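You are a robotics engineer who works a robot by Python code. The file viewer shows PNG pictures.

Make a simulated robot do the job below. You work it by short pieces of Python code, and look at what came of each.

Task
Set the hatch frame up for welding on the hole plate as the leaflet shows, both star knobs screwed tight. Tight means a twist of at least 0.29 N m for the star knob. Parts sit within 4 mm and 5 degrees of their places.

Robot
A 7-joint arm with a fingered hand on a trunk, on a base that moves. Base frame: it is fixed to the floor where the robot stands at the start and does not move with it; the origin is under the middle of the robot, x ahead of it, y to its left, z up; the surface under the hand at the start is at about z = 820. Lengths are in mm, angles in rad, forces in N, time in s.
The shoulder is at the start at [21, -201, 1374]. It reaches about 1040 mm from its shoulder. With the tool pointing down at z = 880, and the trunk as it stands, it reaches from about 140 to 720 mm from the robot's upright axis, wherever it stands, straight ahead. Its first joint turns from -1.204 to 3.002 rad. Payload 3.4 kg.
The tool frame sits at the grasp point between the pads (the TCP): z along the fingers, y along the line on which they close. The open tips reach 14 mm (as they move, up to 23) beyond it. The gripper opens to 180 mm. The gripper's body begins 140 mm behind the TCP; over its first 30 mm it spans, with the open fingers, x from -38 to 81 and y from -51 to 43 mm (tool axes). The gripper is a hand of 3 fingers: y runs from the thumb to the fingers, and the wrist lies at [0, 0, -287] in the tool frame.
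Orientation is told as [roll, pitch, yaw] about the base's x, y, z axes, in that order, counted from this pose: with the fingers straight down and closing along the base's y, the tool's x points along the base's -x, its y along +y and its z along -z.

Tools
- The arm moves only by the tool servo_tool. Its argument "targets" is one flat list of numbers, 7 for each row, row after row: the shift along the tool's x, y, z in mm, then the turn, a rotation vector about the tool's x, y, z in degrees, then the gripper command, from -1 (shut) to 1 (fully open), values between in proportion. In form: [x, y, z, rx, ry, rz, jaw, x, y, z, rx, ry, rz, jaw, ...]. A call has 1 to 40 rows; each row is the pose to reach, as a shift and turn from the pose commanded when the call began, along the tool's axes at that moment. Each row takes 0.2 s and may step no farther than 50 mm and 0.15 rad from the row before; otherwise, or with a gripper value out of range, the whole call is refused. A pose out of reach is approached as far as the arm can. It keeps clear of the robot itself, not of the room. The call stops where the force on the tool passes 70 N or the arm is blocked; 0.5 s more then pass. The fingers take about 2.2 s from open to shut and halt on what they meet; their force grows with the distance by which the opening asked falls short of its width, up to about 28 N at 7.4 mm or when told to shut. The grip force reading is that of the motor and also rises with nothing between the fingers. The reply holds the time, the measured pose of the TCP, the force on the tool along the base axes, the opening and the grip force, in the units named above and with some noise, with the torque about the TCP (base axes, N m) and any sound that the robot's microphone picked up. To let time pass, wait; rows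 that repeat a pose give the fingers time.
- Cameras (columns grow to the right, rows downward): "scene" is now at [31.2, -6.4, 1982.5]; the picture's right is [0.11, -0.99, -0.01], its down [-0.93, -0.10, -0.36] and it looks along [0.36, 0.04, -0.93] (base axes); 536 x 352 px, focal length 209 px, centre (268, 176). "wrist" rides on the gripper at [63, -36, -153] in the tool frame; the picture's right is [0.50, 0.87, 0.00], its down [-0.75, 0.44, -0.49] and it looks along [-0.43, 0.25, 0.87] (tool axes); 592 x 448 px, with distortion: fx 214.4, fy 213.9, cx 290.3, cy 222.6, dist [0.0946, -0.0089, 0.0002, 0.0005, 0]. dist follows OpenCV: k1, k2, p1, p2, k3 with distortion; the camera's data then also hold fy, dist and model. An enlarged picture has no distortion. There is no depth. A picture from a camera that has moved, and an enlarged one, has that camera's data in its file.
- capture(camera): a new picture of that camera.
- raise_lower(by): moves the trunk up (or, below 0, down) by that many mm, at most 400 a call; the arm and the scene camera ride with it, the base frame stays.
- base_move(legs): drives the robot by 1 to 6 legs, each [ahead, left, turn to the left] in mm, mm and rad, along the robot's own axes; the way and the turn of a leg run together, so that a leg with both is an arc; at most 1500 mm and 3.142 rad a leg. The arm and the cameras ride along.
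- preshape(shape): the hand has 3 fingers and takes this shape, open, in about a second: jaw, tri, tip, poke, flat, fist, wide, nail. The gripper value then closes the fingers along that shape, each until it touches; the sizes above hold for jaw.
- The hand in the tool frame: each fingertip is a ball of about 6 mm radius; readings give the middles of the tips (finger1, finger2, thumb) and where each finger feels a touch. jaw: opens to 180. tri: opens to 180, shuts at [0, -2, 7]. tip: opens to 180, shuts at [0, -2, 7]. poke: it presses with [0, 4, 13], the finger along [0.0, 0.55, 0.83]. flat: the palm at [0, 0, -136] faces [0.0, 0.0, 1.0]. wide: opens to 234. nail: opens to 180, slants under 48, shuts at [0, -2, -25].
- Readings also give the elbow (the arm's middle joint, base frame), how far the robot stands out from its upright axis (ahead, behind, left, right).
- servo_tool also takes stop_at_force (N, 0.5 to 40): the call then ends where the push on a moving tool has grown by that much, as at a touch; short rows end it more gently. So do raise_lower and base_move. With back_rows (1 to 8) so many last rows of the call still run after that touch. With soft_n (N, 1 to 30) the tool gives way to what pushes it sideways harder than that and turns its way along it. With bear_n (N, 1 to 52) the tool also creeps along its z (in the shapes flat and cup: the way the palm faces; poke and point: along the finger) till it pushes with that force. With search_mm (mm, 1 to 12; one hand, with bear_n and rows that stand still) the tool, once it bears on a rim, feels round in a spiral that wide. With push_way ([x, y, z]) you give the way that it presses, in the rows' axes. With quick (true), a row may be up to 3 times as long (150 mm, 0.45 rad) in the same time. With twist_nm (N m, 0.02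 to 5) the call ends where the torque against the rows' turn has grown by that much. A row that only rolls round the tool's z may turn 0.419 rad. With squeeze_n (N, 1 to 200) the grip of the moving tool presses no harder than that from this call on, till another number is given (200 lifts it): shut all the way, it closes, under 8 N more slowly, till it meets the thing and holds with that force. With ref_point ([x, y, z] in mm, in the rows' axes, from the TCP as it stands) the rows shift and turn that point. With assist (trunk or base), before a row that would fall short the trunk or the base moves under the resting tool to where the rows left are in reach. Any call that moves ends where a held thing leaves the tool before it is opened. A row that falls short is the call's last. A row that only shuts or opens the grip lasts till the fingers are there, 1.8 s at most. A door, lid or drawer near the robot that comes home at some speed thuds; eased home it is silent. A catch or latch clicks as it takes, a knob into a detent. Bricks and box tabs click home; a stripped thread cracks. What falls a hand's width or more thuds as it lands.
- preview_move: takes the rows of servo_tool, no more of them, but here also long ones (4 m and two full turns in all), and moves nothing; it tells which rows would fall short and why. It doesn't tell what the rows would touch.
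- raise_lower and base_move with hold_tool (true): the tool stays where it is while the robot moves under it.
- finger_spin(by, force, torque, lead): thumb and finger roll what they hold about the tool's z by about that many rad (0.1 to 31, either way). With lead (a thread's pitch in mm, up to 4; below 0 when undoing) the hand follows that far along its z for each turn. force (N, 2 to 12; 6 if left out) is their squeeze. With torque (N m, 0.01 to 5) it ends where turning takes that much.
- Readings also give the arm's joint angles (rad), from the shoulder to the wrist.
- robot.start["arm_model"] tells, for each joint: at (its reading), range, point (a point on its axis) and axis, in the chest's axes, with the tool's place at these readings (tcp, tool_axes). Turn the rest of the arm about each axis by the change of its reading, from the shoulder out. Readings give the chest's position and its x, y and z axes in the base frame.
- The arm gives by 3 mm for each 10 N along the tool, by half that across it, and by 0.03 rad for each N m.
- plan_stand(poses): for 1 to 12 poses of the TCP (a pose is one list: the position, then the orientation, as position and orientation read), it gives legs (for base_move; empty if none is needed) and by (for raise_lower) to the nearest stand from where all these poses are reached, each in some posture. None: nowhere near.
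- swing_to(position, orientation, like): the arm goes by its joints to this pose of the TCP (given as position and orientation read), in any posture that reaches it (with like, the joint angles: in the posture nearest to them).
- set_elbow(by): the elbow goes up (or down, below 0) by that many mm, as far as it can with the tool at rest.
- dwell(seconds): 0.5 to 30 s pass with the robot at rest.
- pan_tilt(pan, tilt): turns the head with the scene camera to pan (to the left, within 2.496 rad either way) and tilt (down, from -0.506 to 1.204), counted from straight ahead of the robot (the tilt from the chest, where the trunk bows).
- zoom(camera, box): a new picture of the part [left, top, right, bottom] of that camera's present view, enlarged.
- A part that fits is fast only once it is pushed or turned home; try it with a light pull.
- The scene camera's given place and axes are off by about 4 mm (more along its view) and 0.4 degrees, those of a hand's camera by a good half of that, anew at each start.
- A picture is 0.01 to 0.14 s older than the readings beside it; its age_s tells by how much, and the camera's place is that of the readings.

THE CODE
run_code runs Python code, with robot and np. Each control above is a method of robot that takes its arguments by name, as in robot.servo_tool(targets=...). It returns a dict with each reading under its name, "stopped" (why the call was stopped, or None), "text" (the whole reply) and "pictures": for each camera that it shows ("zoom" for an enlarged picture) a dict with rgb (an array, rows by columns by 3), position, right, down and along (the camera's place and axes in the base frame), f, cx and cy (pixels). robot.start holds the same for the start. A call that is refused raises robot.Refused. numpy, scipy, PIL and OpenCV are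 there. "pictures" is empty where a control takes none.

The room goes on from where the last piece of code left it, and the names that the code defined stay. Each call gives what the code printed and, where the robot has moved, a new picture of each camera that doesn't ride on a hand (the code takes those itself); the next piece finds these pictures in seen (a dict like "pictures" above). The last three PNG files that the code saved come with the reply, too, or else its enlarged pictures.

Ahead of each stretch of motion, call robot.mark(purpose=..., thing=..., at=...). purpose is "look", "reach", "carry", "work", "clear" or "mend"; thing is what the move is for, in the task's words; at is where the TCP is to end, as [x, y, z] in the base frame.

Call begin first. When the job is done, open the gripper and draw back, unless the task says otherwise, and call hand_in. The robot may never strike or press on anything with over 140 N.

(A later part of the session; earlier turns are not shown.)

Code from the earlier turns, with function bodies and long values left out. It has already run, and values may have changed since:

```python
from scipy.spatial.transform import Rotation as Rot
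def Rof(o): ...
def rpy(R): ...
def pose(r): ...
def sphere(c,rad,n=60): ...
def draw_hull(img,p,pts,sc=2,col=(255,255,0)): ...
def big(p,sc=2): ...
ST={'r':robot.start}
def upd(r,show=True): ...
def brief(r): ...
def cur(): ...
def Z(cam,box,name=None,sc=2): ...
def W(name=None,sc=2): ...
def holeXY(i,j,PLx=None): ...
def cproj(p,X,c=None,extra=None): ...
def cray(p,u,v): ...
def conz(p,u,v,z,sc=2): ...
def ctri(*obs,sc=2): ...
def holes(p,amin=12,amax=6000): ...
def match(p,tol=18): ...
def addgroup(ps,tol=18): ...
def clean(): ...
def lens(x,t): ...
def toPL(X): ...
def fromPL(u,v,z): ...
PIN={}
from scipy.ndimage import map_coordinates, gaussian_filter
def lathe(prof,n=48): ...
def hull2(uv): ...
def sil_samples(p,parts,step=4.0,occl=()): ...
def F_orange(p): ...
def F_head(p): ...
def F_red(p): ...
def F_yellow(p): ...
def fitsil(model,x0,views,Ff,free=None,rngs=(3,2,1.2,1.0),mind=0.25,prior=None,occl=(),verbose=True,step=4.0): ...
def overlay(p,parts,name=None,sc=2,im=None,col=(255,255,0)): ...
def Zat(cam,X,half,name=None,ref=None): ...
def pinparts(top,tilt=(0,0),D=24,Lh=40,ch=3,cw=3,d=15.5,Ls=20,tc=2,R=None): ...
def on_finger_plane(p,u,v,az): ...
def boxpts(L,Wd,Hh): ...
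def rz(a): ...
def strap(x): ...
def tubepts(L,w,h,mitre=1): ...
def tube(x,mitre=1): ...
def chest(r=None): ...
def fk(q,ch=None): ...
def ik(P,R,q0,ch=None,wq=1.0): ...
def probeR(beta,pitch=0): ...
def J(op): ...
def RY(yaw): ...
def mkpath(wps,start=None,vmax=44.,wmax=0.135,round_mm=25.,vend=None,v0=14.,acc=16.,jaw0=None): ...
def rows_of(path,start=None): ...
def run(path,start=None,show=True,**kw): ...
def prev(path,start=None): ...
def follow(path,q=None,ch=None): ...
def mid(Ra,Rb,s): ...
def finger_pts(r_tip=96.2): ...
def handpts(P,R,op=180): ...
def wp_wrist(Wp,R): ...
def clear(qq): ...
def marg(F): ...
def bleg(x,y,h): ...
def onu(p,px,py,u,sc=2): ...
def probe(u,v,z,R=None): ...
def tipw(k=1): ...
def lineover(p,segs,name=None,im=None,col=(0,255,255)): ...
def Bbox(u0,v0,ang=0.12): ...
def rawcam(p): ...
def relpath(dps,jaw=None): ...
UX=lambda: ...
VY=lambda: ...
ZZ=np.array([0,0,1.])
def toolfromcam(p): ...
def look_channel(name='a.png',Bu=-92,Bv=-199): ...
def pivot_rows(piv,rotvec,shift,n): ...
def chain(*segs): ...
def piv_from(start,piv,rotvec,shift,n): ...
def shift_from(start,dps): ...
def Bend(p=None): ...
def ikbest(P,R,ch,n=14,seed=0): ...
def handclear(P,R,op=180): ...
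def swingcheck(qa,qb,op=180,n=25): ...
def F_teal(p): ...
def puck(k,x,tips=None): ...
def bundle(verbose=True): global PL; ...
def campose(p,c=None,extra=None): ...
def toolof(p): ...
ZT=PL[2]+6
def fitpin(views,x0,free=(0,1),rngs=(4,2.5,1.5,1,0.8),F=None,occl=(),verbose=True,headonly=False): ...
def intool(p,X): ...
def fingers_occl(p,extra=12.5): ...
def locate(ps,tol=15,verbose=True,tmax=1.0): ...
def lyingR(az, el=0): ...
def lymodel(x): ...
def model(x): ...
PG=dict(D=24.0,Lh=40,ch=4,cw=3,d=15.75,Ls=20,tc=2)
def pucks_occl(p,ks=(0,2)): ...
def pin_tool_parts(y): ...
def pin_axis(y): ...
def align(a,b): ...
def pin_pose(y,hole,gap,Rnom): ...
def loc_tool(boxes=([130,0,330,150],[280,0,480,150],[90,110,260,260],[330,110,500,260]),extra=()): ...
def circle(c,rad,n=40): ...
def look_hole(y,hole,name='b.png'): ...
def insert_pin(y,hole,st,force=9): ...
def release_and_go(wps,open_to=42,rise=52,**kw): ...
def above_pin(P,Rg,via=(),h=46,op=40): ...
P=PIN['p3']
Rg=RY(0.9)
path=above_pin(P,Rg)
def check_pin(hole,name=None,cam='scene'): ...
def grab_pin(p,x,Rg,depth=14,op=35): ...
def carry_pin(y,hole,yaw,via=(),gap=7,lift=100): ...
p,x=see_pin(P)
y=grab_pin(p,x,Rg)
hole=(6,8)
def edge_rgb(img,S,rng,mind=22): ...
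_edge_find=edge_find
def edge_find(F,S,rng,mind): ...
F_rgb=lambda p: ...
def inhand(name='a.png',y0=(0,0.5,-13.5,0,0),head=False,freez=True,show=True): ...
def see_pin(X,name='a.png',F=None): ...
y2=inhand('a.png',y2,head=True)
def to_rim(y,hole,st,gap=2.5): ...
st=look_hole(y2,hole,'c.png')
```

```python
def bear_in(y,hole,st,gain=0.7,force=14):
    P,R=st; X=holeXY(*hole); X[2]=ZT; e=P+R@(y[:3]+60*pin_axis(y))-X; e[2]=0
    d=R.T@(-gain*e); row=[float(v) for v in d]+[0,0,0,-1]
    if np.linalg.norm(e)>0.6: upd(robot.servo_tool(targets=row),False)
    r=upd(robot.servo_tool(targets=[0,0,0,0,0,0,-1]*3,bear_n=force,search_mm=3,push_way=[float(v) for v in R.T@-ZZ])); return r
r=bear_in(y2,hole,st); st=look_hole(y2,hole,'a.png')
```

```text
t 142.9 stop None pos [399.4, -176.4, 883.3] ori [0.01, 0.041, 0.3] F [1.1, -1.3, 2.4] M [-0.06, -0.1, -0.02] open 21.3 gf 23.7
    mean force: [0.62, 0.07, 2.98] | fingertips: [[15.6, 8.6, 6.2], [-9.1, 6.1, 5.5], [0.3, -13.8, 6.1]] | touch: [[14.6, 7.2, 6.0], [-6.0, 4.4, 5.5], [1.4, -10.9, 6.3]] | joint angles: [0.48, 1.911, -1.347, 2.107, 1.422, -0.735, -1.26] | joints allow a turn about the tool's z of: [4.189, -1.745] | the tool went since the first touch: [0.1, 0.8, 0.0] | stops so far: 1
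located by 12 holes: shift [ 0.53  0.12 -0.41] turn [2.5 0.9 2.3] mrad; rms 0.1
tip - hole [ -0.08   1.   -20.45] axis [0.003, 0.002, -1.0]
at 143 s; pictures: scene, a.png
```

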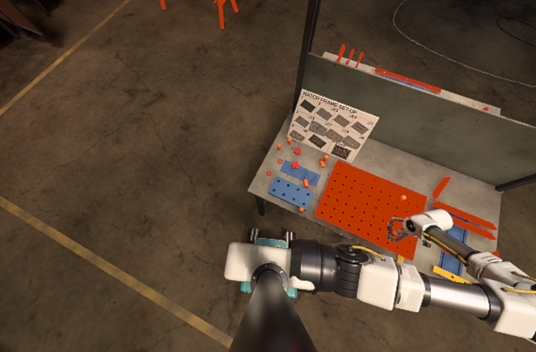

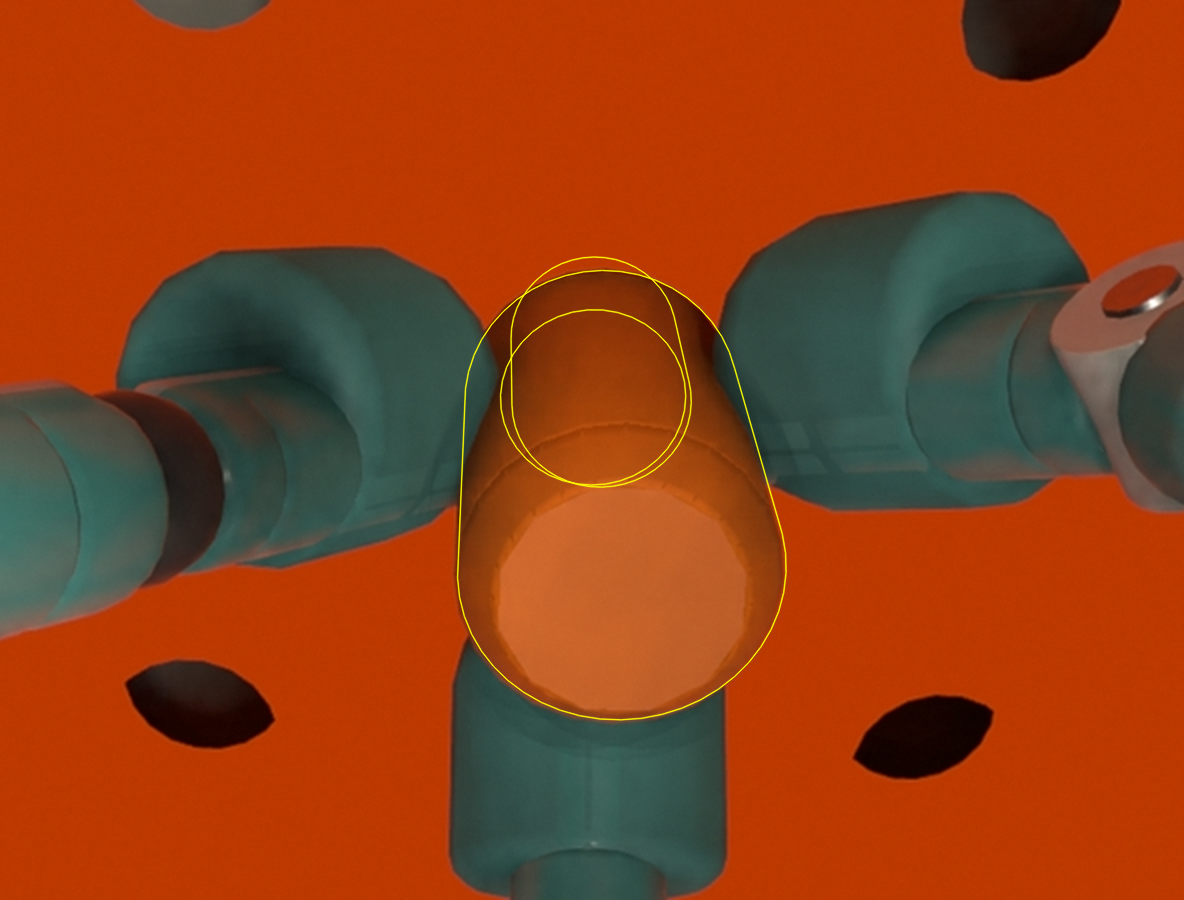

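```python
def let_go(thing='stop pin',open_to=42):
    P,R=cur(); robot.mark(purpose='clear',thing=thing,at=[float(v) for v in P+[0,0,70]])
    upd(robot.servo_tool(targets=[0,0,0,0,0,0,J(open_to)]),False); ST['jaw']=J(open_to)
def reach_pin(n,yaw,via=()):
    P=PIN[n]; Rg=RY(yaw); robot.mark(purpose='reach',thing='stop pin',at=[float(P[0]),float(P[1]),float(P[2]-14)])
    path=above_pin(P,Rg,via); t=robot.preview_move(targets=rows_of(path))['text'].split('\n')[0]
    assert 'short' not in t,t
    run(path); return Rg
let_go(); Rg=reach_pin('p4',0.55)
p,x=see_pin(PIN['p4']); W('b.png'); check_pin((6,8),'c.png');
```

```text
t 148.5 stop None pos [671.4, 261.9, 923.8] ori [0.003, -0.001, 0.549] F [-0.3, -0.6, 0.7] M [0.0, -0.03, 0.03] open 40.0 gf 0.1
    fingertips: [[23.4, 14.1, 6.6], [-23.8, 13.1, 7.4], [-0.1, -26.0, 7.2]] | joint angles: [0.935, 0.723, -1.018, 1.632, 1.107, -1.684, -1.061] | joints allow a turn about the tool's z of: [4.363, -1.92] | stops so far: 1
fit [669.621, 259.154, 877.756, 0.0, 0.0] n [133] med 0.02
tool [670.93 262.21 923.16] [-0.0, -0.0, 0.551] pin top - TCP [ -1.31  -3.06 -45.41]
at 149 s; pictures: scene, a.png, b.png, c.png
```

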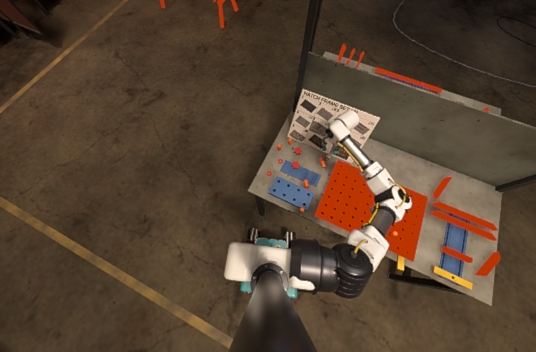

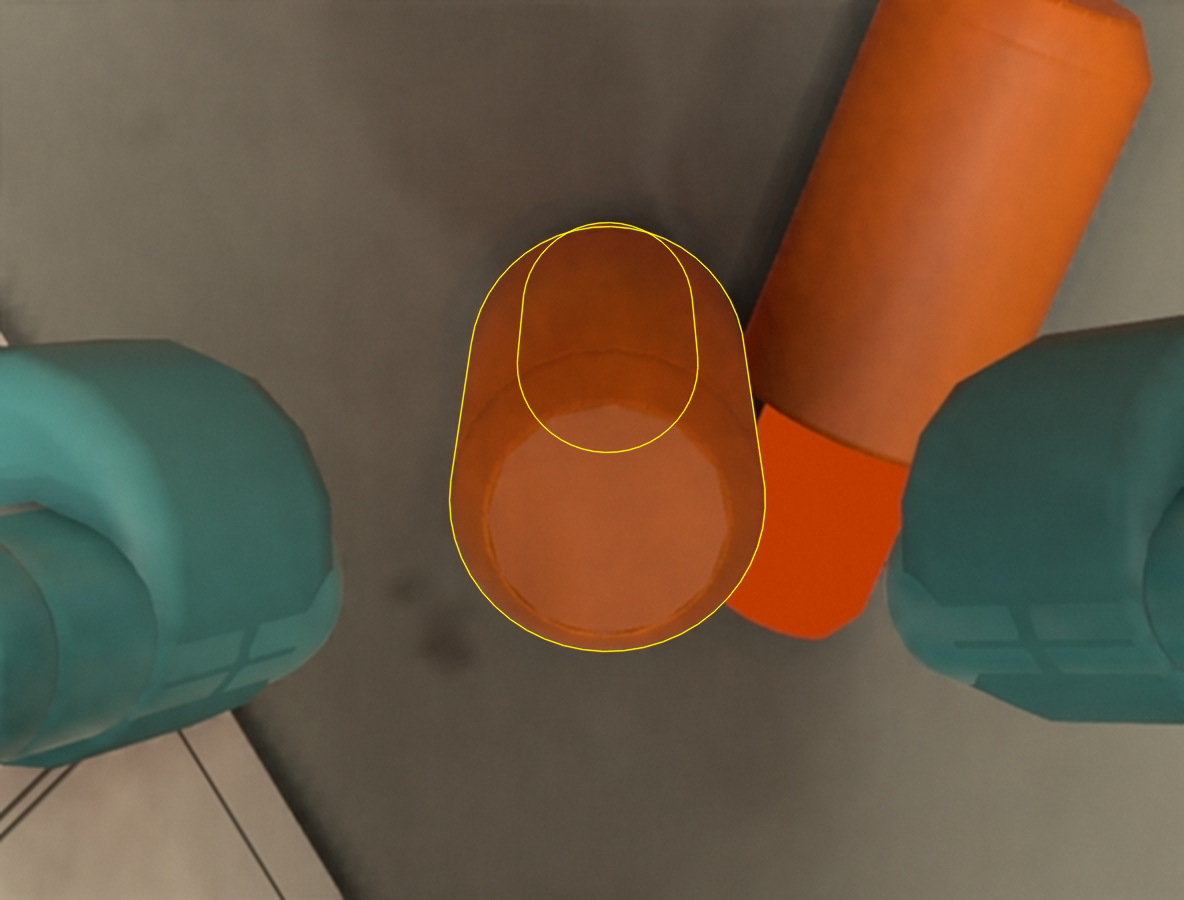

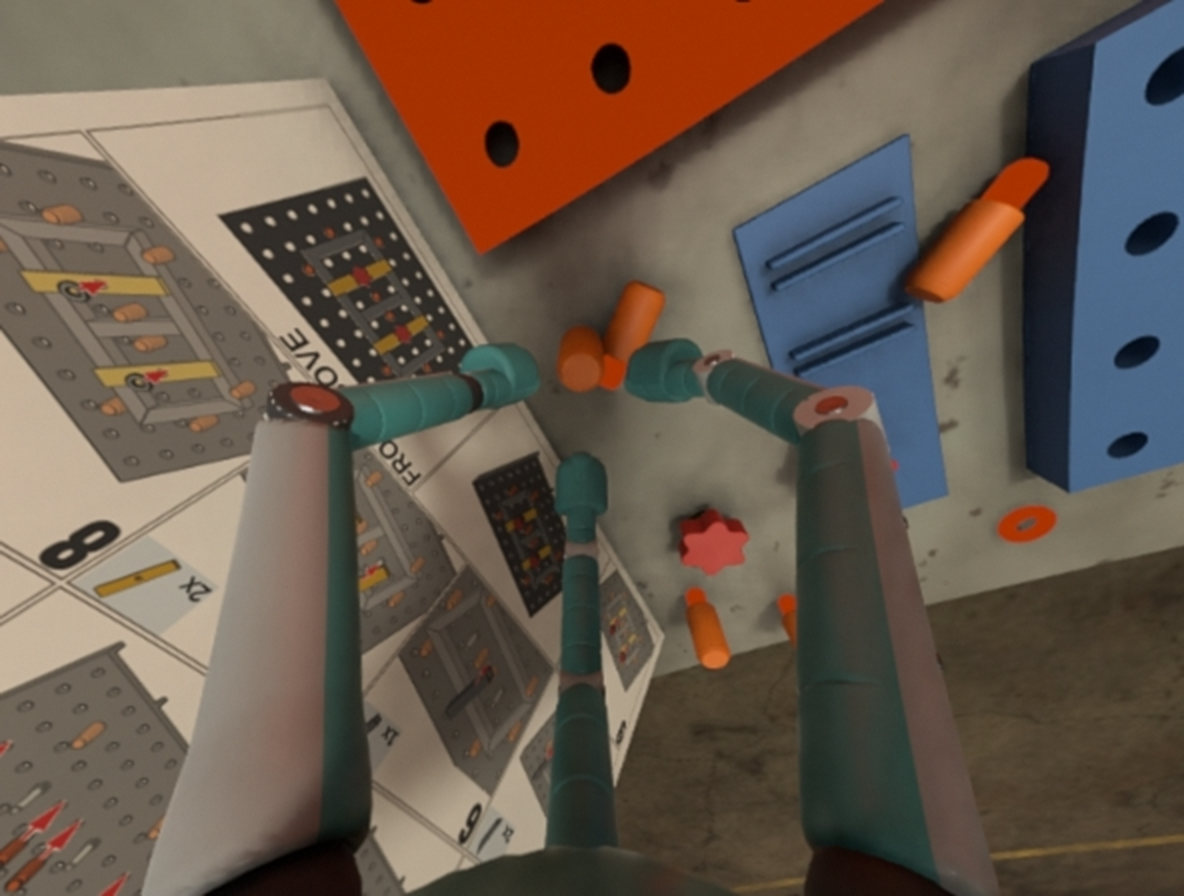

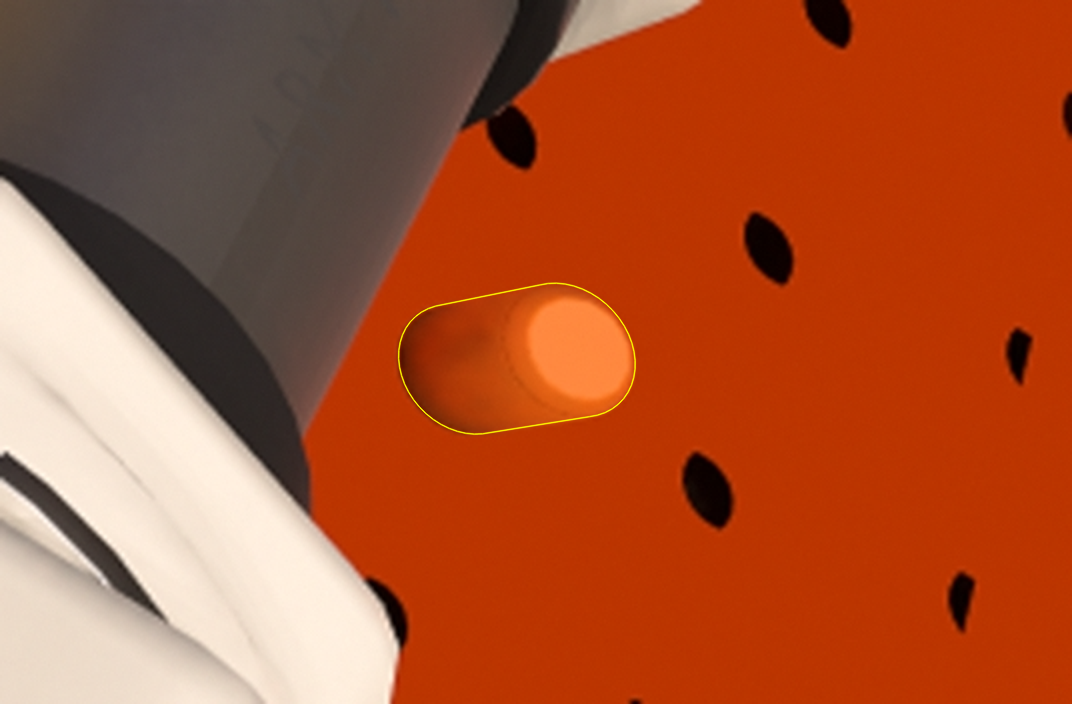

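```python
def grab_pin(p,x,Rg,depth=13,op=35,gain=0.55):
    st=toolof(p); top=x[:3].copy(); top[:2]=st[0][:2]+gain*(top[:2]-st[0][:2])
    path=mkpath([([top[0],top[1],top[2]+22],Rg,J(38)),([top[0],top[1],top[2]-depth],Rg,J(op))],start=st,vmax=18,v0=8,vend=4,round_mm=10)
    path+=[path[-1],(path[-1][0],Rg,-1)]
    r=run(path,start=st,squeeze_n=20)
    return inhand('b.png',(0,.5,-depth-1.5,0,0))
def to_rim(y,hole,st,gap=3,gain=0.6):
    P,R=st; Pt,Rt=pin_pose(y,hole,gap,R); X=holeXY(*hole); e=P+R@(y[:3]+60*pin_axis(y))-X; e[2]=0
    Pt=Pt+(1-gain)*e; g=P[2]-Pt[2]
    return run([(Pt+ZZ*g*.55,mid(R,Rt,.8),-1),(Pt+ZZ*g*.15,Rt,-1),(Pt,Rt,-1)],start=st)
def push_in(y,hole,st,gain=0.9):
    P,R=st; X=holeXY(*hole); X[2]=ZT; e=P+R@(y[:3]+60*pin_axis(y))-X; g=e[2]; e[2]=0
    Pt=P-gain*e-g*ZZ
    r=run([(Pt+ZZ*h,R,-1) for h in (g*.8,g*.3,-2,-6,-10,-14,-18,-21,-23,-25)],start=st,stop_at_force=8)
    st=look_hole(y,hole,'c.png'); P,R=st; dep=ZT-(P+R@(y[:3]+60*pin_axis(y)))[2]
    if dep<17:
        print('stopped at depth',dep,'- searching')
        r=upd(robot.servo_tool(targets=[0,0,0,0,0,0,-1]*3,bear_n=14,search_mm=3,push_way=[float(v) for v in R.T@-ZZ]))
        st=look_hole(y,hole,'c.png'); P,R=st; dep=ZT-(P+R@(y[:3]+60*pin_axis(y)))[2]
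    return dep
def place_pin(y,hole,yaw,via=(),lift=100):
    assert 18<ST['r']['opening']<26 and np.abs(y[:2]).max()<6
    carry_pin(y,hole,yaw,via,gap=11,lift=lift)
    y2=inhand('a.png',y,head=True); st=look_hole(y2,hole,None)
    to_rim(y2,hole,st); st=look_hole(y2,hole,'b.png')
    return push_in(y2,hole,st)
y=grab_pin(p,x,Rg)
dep=place_pin(y,(2,3),0.55); print('depth',dep)
```

```text
t 151.6 stop None pos [667.5, 261.4, 865.5] ori [0.003, -0.003, 0.549] F [-0.8, -0.7, 0.3] M [-0.02, 0.0, -0.01] open 20.5 gf 19.7
    mean force: [0.17, -0.11, 0.05] | fingertips: [[13.9, 7.9, 7.2], [-12.7, 8.4, 7.4], [-0.3, -14.1, 5.2]] | touch: [[10.0, 7.3, 7.1], [-11.4, 7.0, 6.7], [-0.5, -11.0, 5.7]] | joint angles: [0.869, 0.696, -1.052, 1.562, 1.045, -1.581, -1.089] | joints allow a turn about the tool's z of: [5.236, -1.92] | stops so far: 1
in hand: top [ -0.75   3.31 -14.35] tilt deg [5.4  0.75] tip [ 0.03 -2.34 45.38]
t 154.4 stop None pos [604.4, 62.1, 921.1] ori [0.089, -0.006, 0.549] F [0.1, -0.4, -2.0] M [0.01, 0.01, -0.01] open 20.6 gf 20.0
    fingertips: [[13.9, 7.9, 7.2], [-14.0, 8.0, 6.9], [-0.3, -14.1, 5.2]] | touch: [[9.8, 7.2, 7.2], [-10.8, 5.7, 7.4], [0.4, -10.7, 6.3]] | joint angles: [0.654, 1.229, -0.848, 1.866, 1.34, -1.464, -1.274] | joints allow a turn about the tool's z of: [4.538, -1.571] | stops so far: 1
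in hand: top [ -1.66   3.41 -14.23] tilt deg [6.98 4.9 ] tip [ 3.45 -3.87 45.11]
located by 15 holes: shift [-0.   -0.89  0.57] turn [ 1.4 -0.3 -1.7] mrad; rms 0.08
tip - hole [-1.88 -6.06 14.08] axis [-0.049, -0.071, -0.996]
t 155.5 stop None pos [603.9, 61.6, 907.8] ori [0.13, -0.089, 0.547] F [0.2, -0.2, -1.8] M [-0.01, -0.03, -0.03] open 20.7 gf 20.0
    fingertips: [[13.9, 7.9, 7.2], [-14.0, 8.0, 6.9], [-0.3, -14.1, 5.2]] | touch: [[9.8, 6.9, 7.9], [-11.1, 5.9, 6.4], [-0.6, -10.8, 4.7]] | joint angles: [0.579, 1.285, -0.833, 1.887, 1.363, -1.309, -1.307] | joints allow a turn about the tool's z of: [4.363, -1.571] | stops so far: 1
located by 16 holes: shift [ 0.58  0.62 -0.57] turn [ 1.5 -1.  -0.8] mrad; rms 0.08
tip - hole [-0.49 -1.66  1.3 ] axis [-0.0, 0.005, -1.0]
t 157.8 stop None pos [604.4, 63.4, 886.3] ori [0.127, -0.09, 0.545] F [-2.8, -0.1, 4.5] M [-0.05, 0.05, -0.01] open 20.8 gf 20.0
    fingertips: [[13.9, 7.9, 7.2], [-14.0, 8.0, 6.9], [-0.3, -14.1, 5.2]] | touch: [[10.1, 7.1, 7.1], [-11.9, 6.9, 7.0], [0.1, -10.8, 6.1]] | joint angles: [0.56, 1.257, -0.846, 1.854, 1.333, -1.281, -1.318] | joints allow a turn about the tool's z of: [4.363, -1.571] | stops so far: 1
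located by 11 holes: shift [ 0.22  0.39 -0.02] turn [ 1.3  0.  -0. ] mrad; rms 0.07
tip - hole [  0.06  -0.68 -20.41] axis [-0.001, 0.005, -1.0]
depth 20.40923688298767
at 158 s; pictures: scene, a.png, b.png, c.png
```

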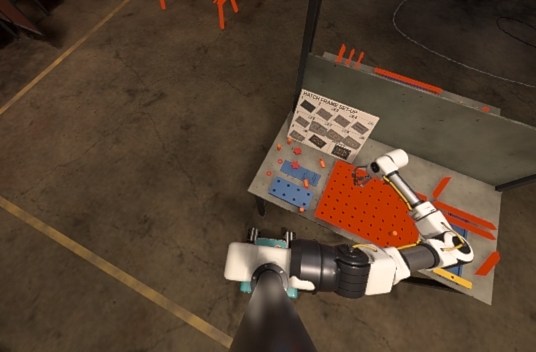

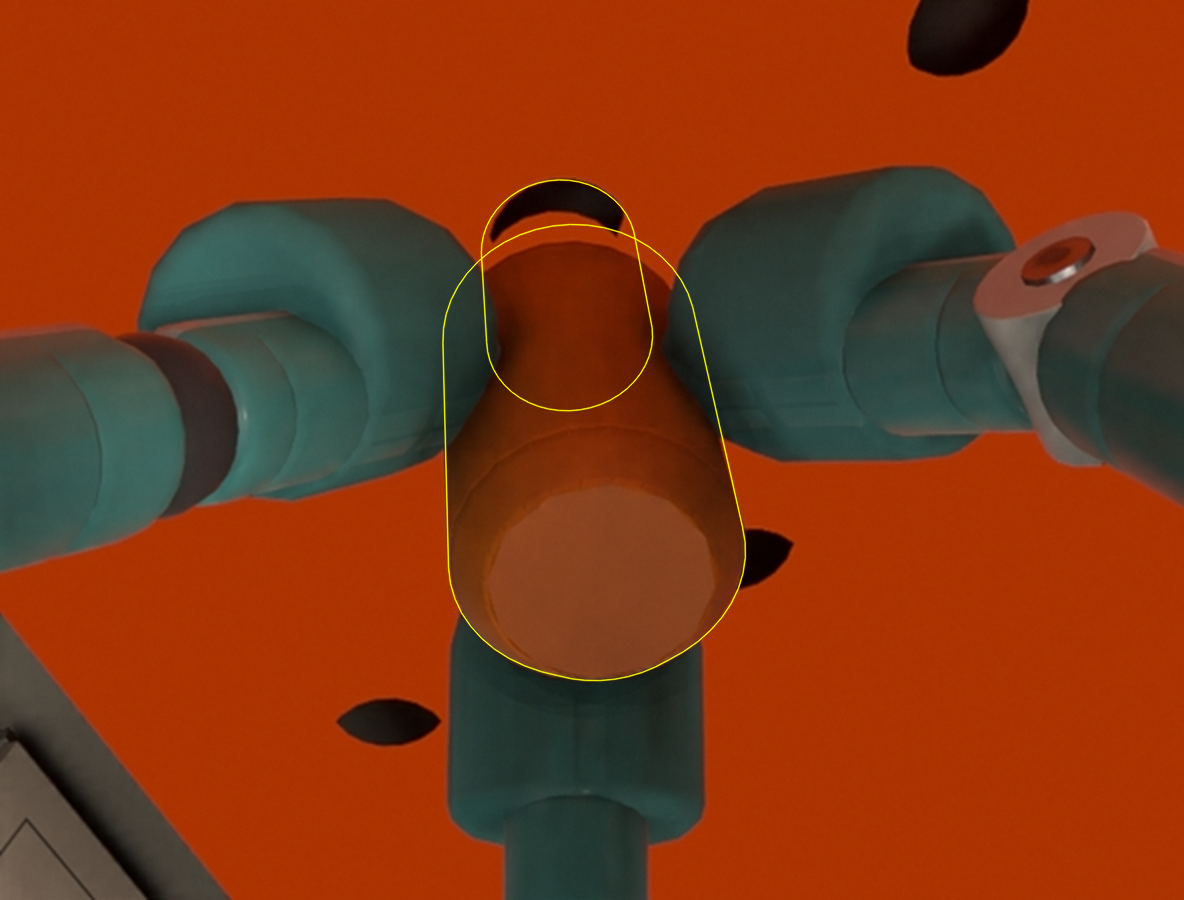

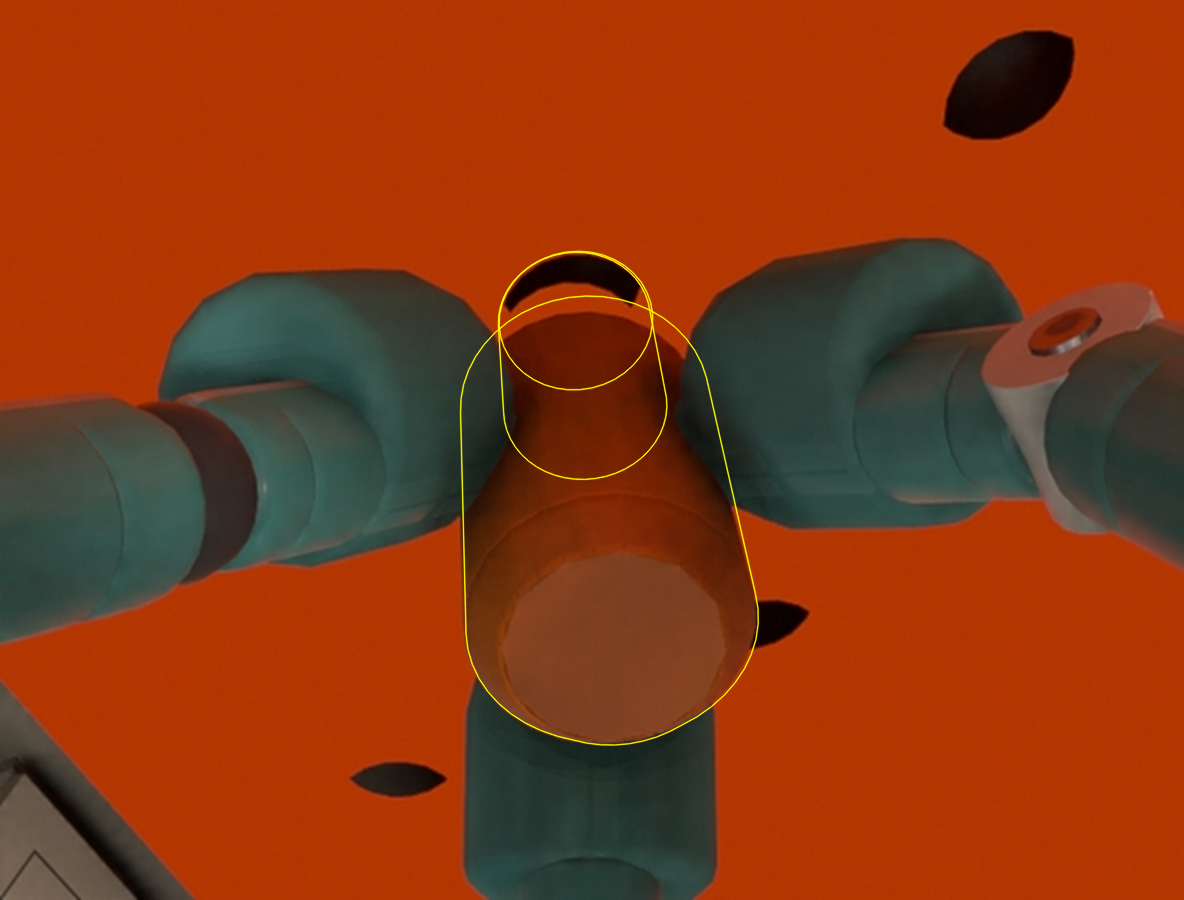

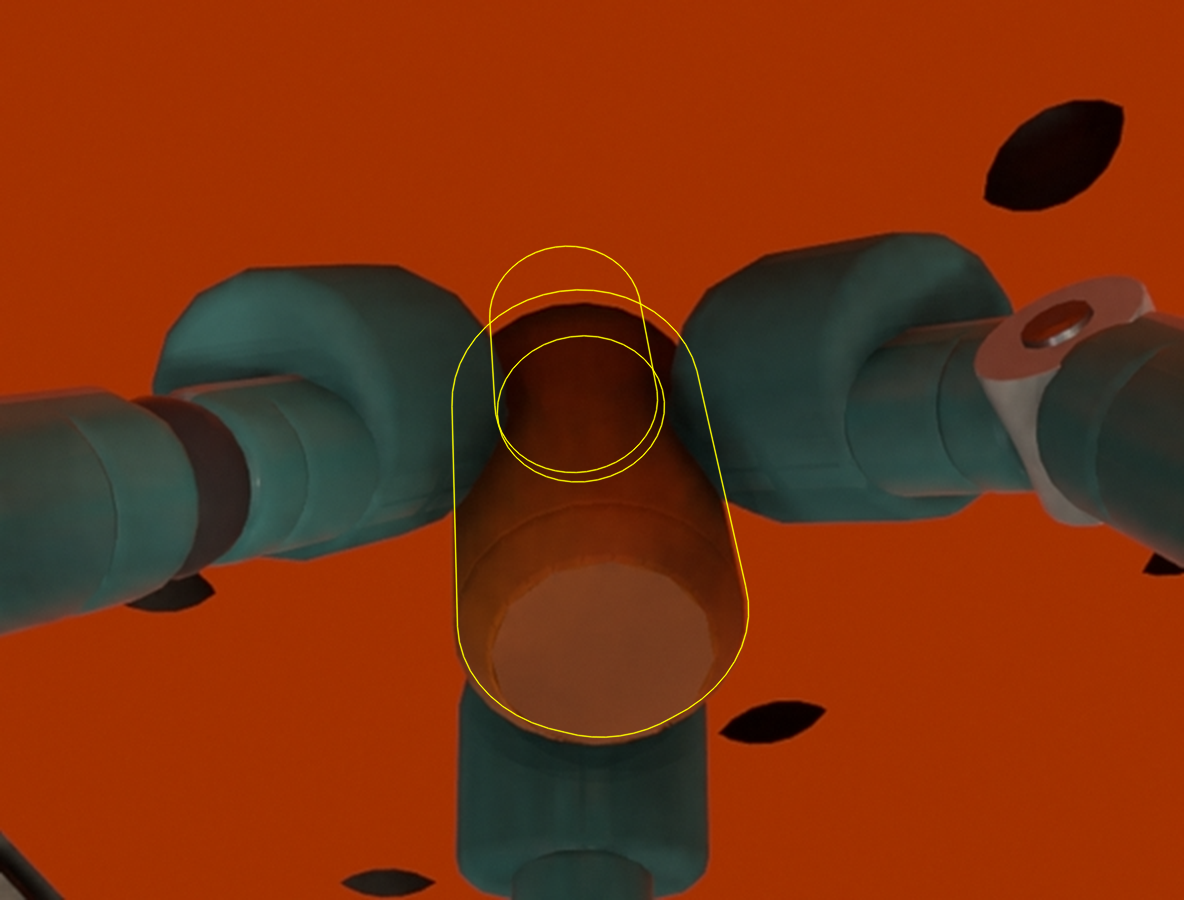

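```python
def F_head(p):
    im=p['rgb'].astype(float); s=im.sum(2)+30
    o=np.clip(((im[...,0]-im[...,2])/s-0.15)/0.3,0,1)*np.clip((im[...,0]-35)/30,0,1)
    return o*np.clip((im[...,1]/(im[...,0]+5)-0.27)/0.1,0,1)
def y_from(w):   # w: top xyz, tip xy
    d=np.array([w[3]-w[0],w[4]-w[1],0]); d[2]=np.sqrt(3600-d@d); return np.r_[w[:3],Rot.from_matrix(align(ZZ,d/60)).as_rotvec()[:2]]
def inhand_plate(y0,name='a.png'):
    P,R=cur(); p=Zat('wrist',P+R@[0,0,16],[25,25,52]); P,R=toolof(p)
    w=np.r_[y0[:3],(y0[:3]+60*pin_axis(y0))[:2]]
    m1=lambda w:[a@R.T+P for a in pin_tool_parts(y_from(w))[:1]]; m2=lambda w:[a@R.T+P for a in pin_tool_parts(y_from(w))]
    oc=pucks_occl(p)
    w=fitsil(m1,w,[p],F_head,free=(0,1),occl=oc,rngs=(3,2,1.5,1),step=3,verbose=False)
    w=fitsil(m2,w,[p],F_rgb,free=(0,1,2,3,4),occl=oc,rngs=(1.3,.9,.7,.6),prior=(2,2,1,.7,.7),step=2,verbose=False)
    y=y_from(w)
    if name: overlay(p,m2(w),name)
    print('in hand: top',y[:3],'tilt deg',np.degrees(y[3:5]),'tip',y[:3]+60*pin_axis(y)); return y
def place_pin(y,hole,yaw,via=(),lift=100):
    assert 18<ST['r']['opening']<26 and np.abs(y[:2]).max()<7
    carry_pin(y,hole,yaw,via,gap=11,lift=lift)
    y2=inhand_plate(y); st=look_hole(y2,hole,None)
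    to_rim(y2,hole,st); st=look_hole(y2,hole,'b.png')
    return push_in(y2,hole,st)
let_go(); Rg=reach_pin('p1',0.55,via=[([650,430,972],RY(.55),None)])
p,x=see_pin(PIN['p1']); W('b.png'); Z('scene',[258,140,338,216],'c.png');
```

```text
t 164.4 stop None pos [687.2, 499.8, 921.7] ori [0.0, -0.004, 0.555] F [0.5, 0.9, 0.4] M [-0.02, -0.06, 0.02] open 41.2 gf 0.0
    fingertips: [[22.6, 13.4, 6.7], [-22.8, 12.8, 6.7], [0.1, -25.5, 6.9]] | joint angles: [1.124, 0.166, -1.15, 1.082, 1.016, -1.632, -1.012] | joints allow a turn about the tool's z of: [4.538, -2.094] | stops so far: 1
fit [688.733, 496.152, 879.661, 0.0, 0.0] n [143] med 0.03
tool [686.46 498.45 923.32] [-0.0, -0.004, 0.554] pin top - TCP [  2.27  -2.29 -43.66]
at 164 s; pictures: scene, a.png, b.png, c.png
```

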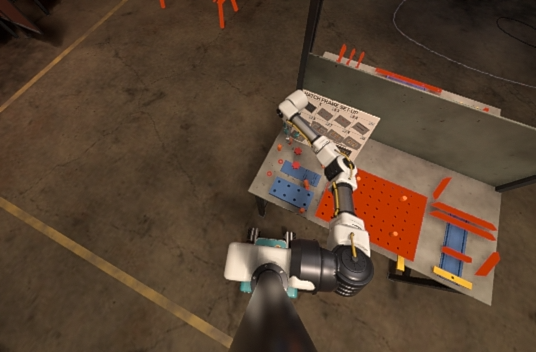

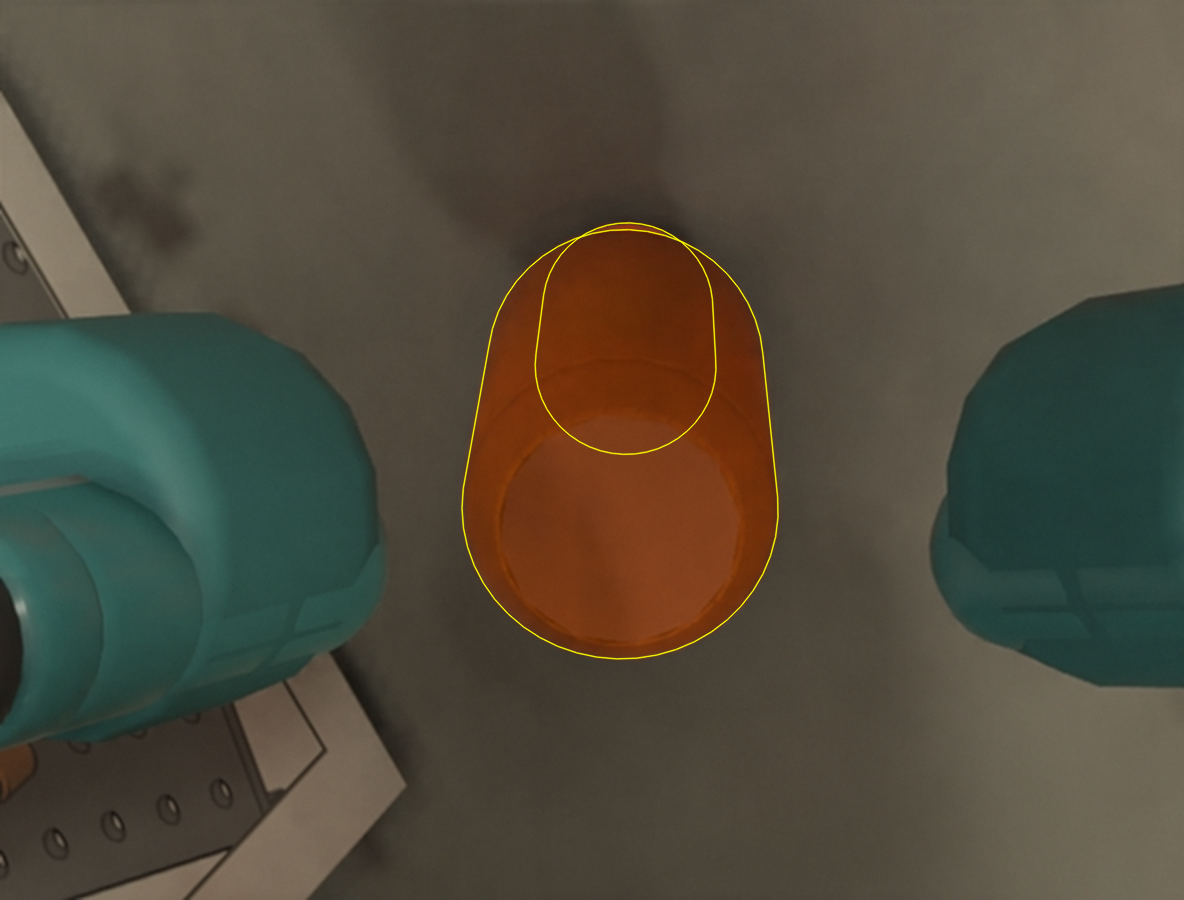

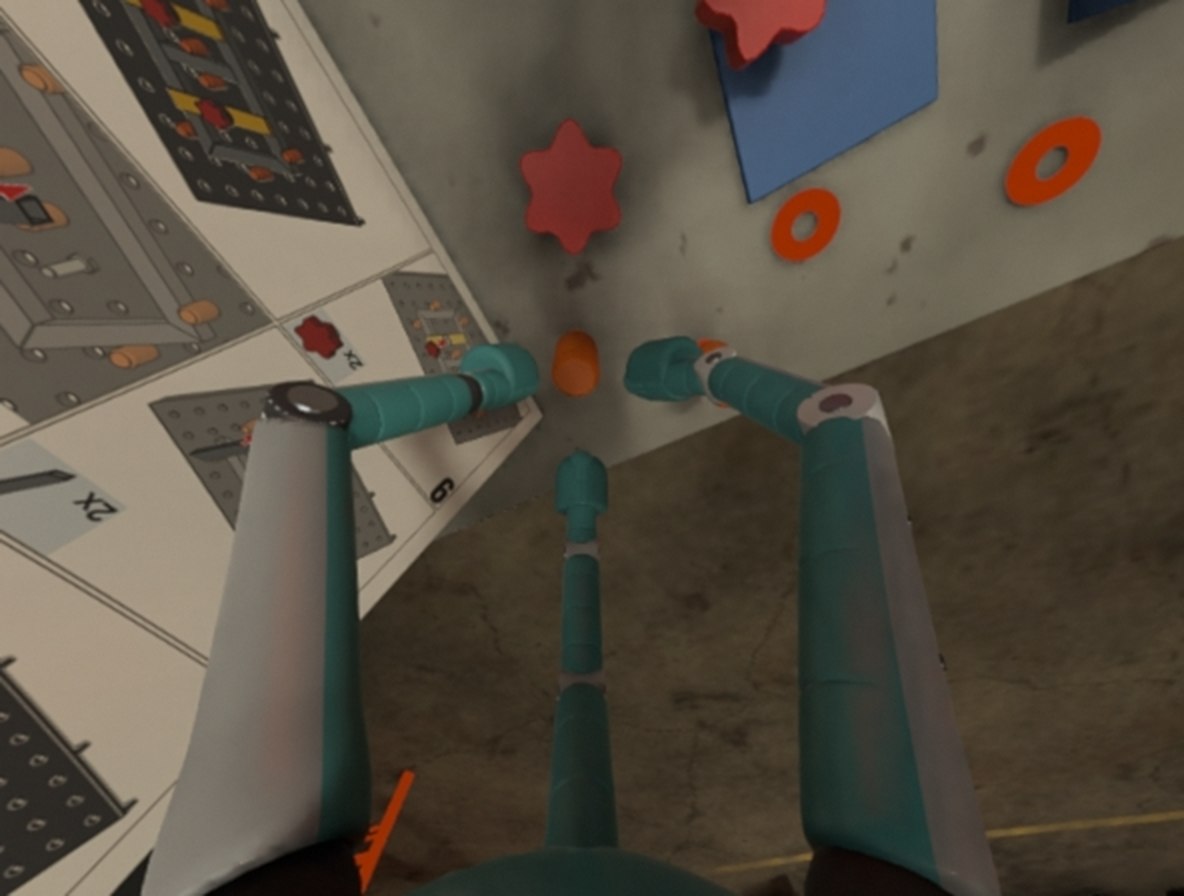

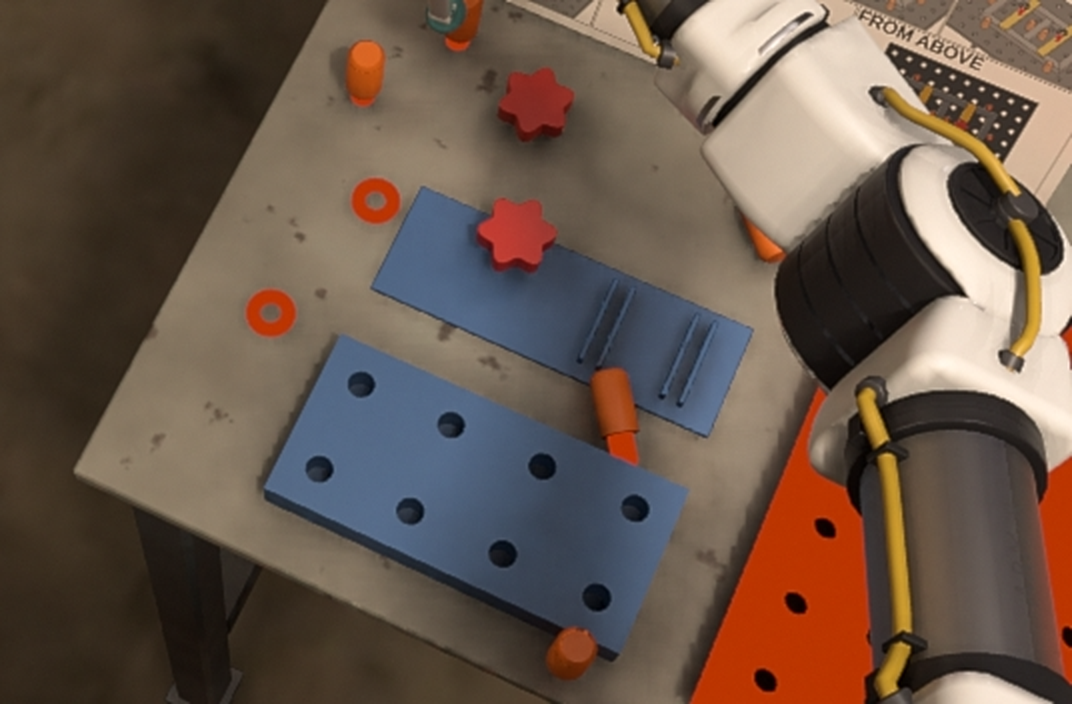

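```python
WK=[Z('wrist',[370,40,570,150]),Z('wrist',[245,45,330,140])]
y=grab_pin(p,x,Rg,gain=0.7)
Ph,Rh=pin_pose(y,(6,3),11,RY(0.5)); P0,Rr=cur()
pp=mkpath([(P0+[0,0,90],Rr,None),(Ph+[8,12,55],Rh,None),(Ph,Rh,None),(Ph-[0,0,33],Rh,None)]); prev(pp); F=follow(pp); print(marg(F),F[-1])
```

```text
t 167.0 stop None pos [689.4, 494.6, 865.4] ori [0.004, 0.005, 0.553] F [0.2, -0.7, 0.5] M [-0.01, -0.01, 0.01] open 21.0 gf 20.2
    mean force: [0.09, 0.01, 0.16] | fingertips: [[13.7, 8.4, 6.6], [-14.2, 9.1, 7.2], [0.3, -12.6, 5.8]] | touch: [[11.5, 6.7, 7.3], [-10.7, 8.5, 6.5], [0.1, -8.7, 5.6]] | joint angles: [1.082, 0.12, -1.18, 0.942, 0.995, -1.527, -1.077] | joints allow a turn about the tool's z of: [4.538, -1.92] | stops so far: 1
in hand: top [ -0.76   4.85 -14.19] tilt deg [ 3.96 -0.5 ] tip [-1.28  0.71 45.66]
18 rows: every row is in reach
fingertips at the last pose, as now bent (base frame): [[386.0, 70.0, 878.0], [410.0, 84.0, 878.0], [408.0, 59.0, 878.0]]
[1.76 0.56 0.85 0.03 1.52 0.35 1.94] [   1.02    1.6    -1.71    2.4     1.1    -1.07   -0.86    0.    226.32 -209.51 1348.61]
at 167 s; pictures: scene, b.png
```

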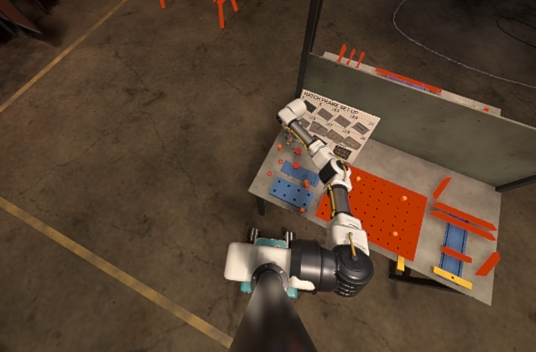

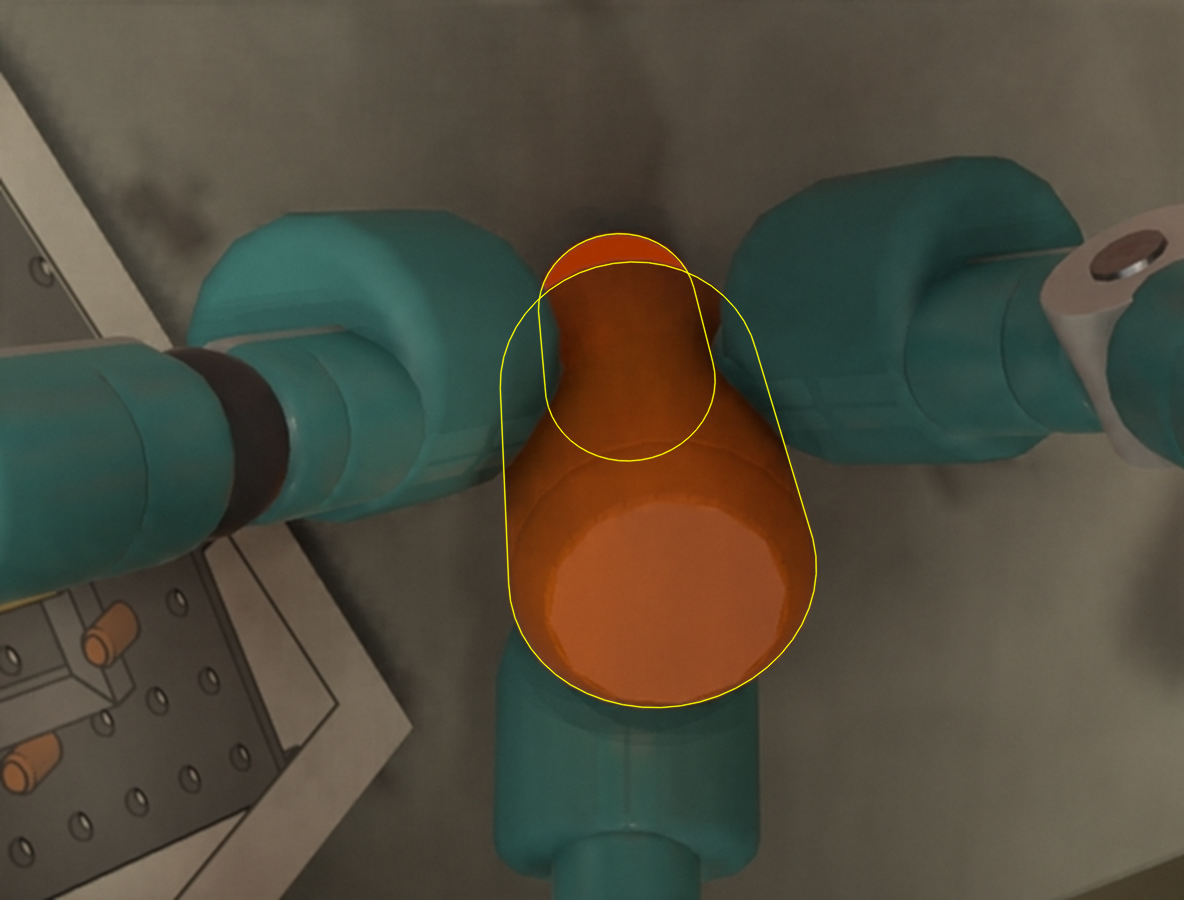

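```python
def carry_pin(y,hole,yaw,via=(),gap=7,lift=100,high=62):
    Ph,Rh=pin_pose(y,hole,gap,RY(yaw)); P0,Rr=cur()
    robot.mark(purpose='carry',thing='stop pin',at=[float(v) for v in Ph-[0,0,20+gap]])
    d=P0-Ph; d[2]=0; d/=np.linalg.norm(d)
    path=mkpath([(P0+[0,0,lift],Rr,None)]+list(via)+[(Ph+d*14+[0,0,high],Rh,None),(Ph+[0,0,min(16,high/2)],Rh,None),(Ph,Rh,None)],round_mm=36,v0=10,vend=3)
    t=robot.preview_move(targets=rows_of(path))['text'].split('\n')[0]; assert 'short' not in t,t
    return run(path+[path[-1]])
def place_pin(y,hole,yaw,via=(),lift=100,high=62):
    assert 18<ST['r']['opening']<26 and np.abs(y[:2]).max()<7
    carry_pin(y,hole,yaw,via,gap=11,lift=lift,high=high)
    y2=inhand_plate(y); st=look_hole(y2,hole,None)
    to_rim(y2,hole,st); st=look_hole(y2,hole,'b.png')
    return push_in(y2,hole,st)
dep=place_pin(y,(6,3),0.5,lift=85,high=22); print('depth',dep)
```

```text
t 171.9 stop None pos [402.6, 68.7, 919.3] ori [0.062, 0.009, 0.501] F [0.1, 0.8, -2.4] M [-0.04, -0.03, 0.02] open 20.4 gf 19.9
    fingertips: [[12.4, 9.3, 7.0], [-14.6, 8.8, 7.3], [0.3, -12.6, 5.8]] | touch: [[9.9, 7.8, 5.9], [-12.7, 8.1, 6.3], [-0.2, -8.9, 6.1]] | joint angles: [0.328, 1.646, -0.942, 2.485, 1.15, -1.119, -0.813] | joints allow a turn about the tool's z of: [3.84, -2.094] | stops so far: 1
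in hand: top [ -1.22   4.38 -14.42] tilt deg [ 3.4  -0.13] tip [-1.36  0.83 45.48]
located by 13 holes: shift [1.11 0.43 1.1 ] turn [ 2.1  2.  -0.4] mrad; rms 0.21
tip - hole [-1.29  1.34 12.02] axis [-0.009, -0.001, -1.0]
t 172.8 stop None pos [402.8, 69.9, 908.6] ori [0.063, 0.002, 0.499] F [-0.1, -0.7, -1.5] M [0.0, 0.0, 0.01] open 20.4 gf 20.1
    fingertips: [[13.2, 8.8, 6.2], [-14.6, 8.8, 7.3], [0.3, -12.6, 5.8]] | touch: [[10.1, 8.0, 6.4], [-12.0, 7.8, 6.8], [0.9, -9.3, 5.6]] | joint angles: [0.314, 1.639, -0.96, 2.473, 1.117, -1.094, -0.808] | joints allow a turn about the tool's z of: [3.84, -2.094] | stops so far: 1
located by 12 holes: shift [ 1.65 -0.29  0.31] turn [ 1.3  2.9 -1.1] mrad; rms 0.26
tip - hole [-0.75  0.74  3.03] axis [-0.003, 0.004, -1.0]
t 175.5 stop stopped in row 10: the force on the tool changed by as much as was asked; the commanded pose now lies on the row's line, as far along as the tool got pos [404.1, 69.4, 887.0] ori [0.063, 0.002, 0.499] F [-0.1, -0.1, 0.6] M [0.01, 0.01, 0.01] open 20.6 gf 19.5
    fingertips: [[13.7, 8.7, 5.7], [-13.8, 11.0, 5.6], [0.3, -12.6, 5.8]] | touch: [[10.1, 7.2, 5.9], [-12.5, 8.4, 6.4], [0.3, -9.3, 5.8]] | joint angles: [0.288, 1.593, -0.983, 2.431, 1.065, -1.082, -0.806] | joints allow a turn about the tool's z of: [3.665, -2.094] | stops so far: 1 | stopped in row 10: the force on the tool changed by as much as was asked; the commanded pose now lies on the row's line, as far along as the tool got
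located by 11 holes: shift [1.57 0.09 0.38] turn [2.  1.4 0.8] mrad; rms 0.11
tip - hole [  0.67   0.51 -20.07] axis [-0.002, 0.001, -1.0]
depth 20.06926970782888
at 176 s; pictures: scene, a.png, b.png, c.png
```

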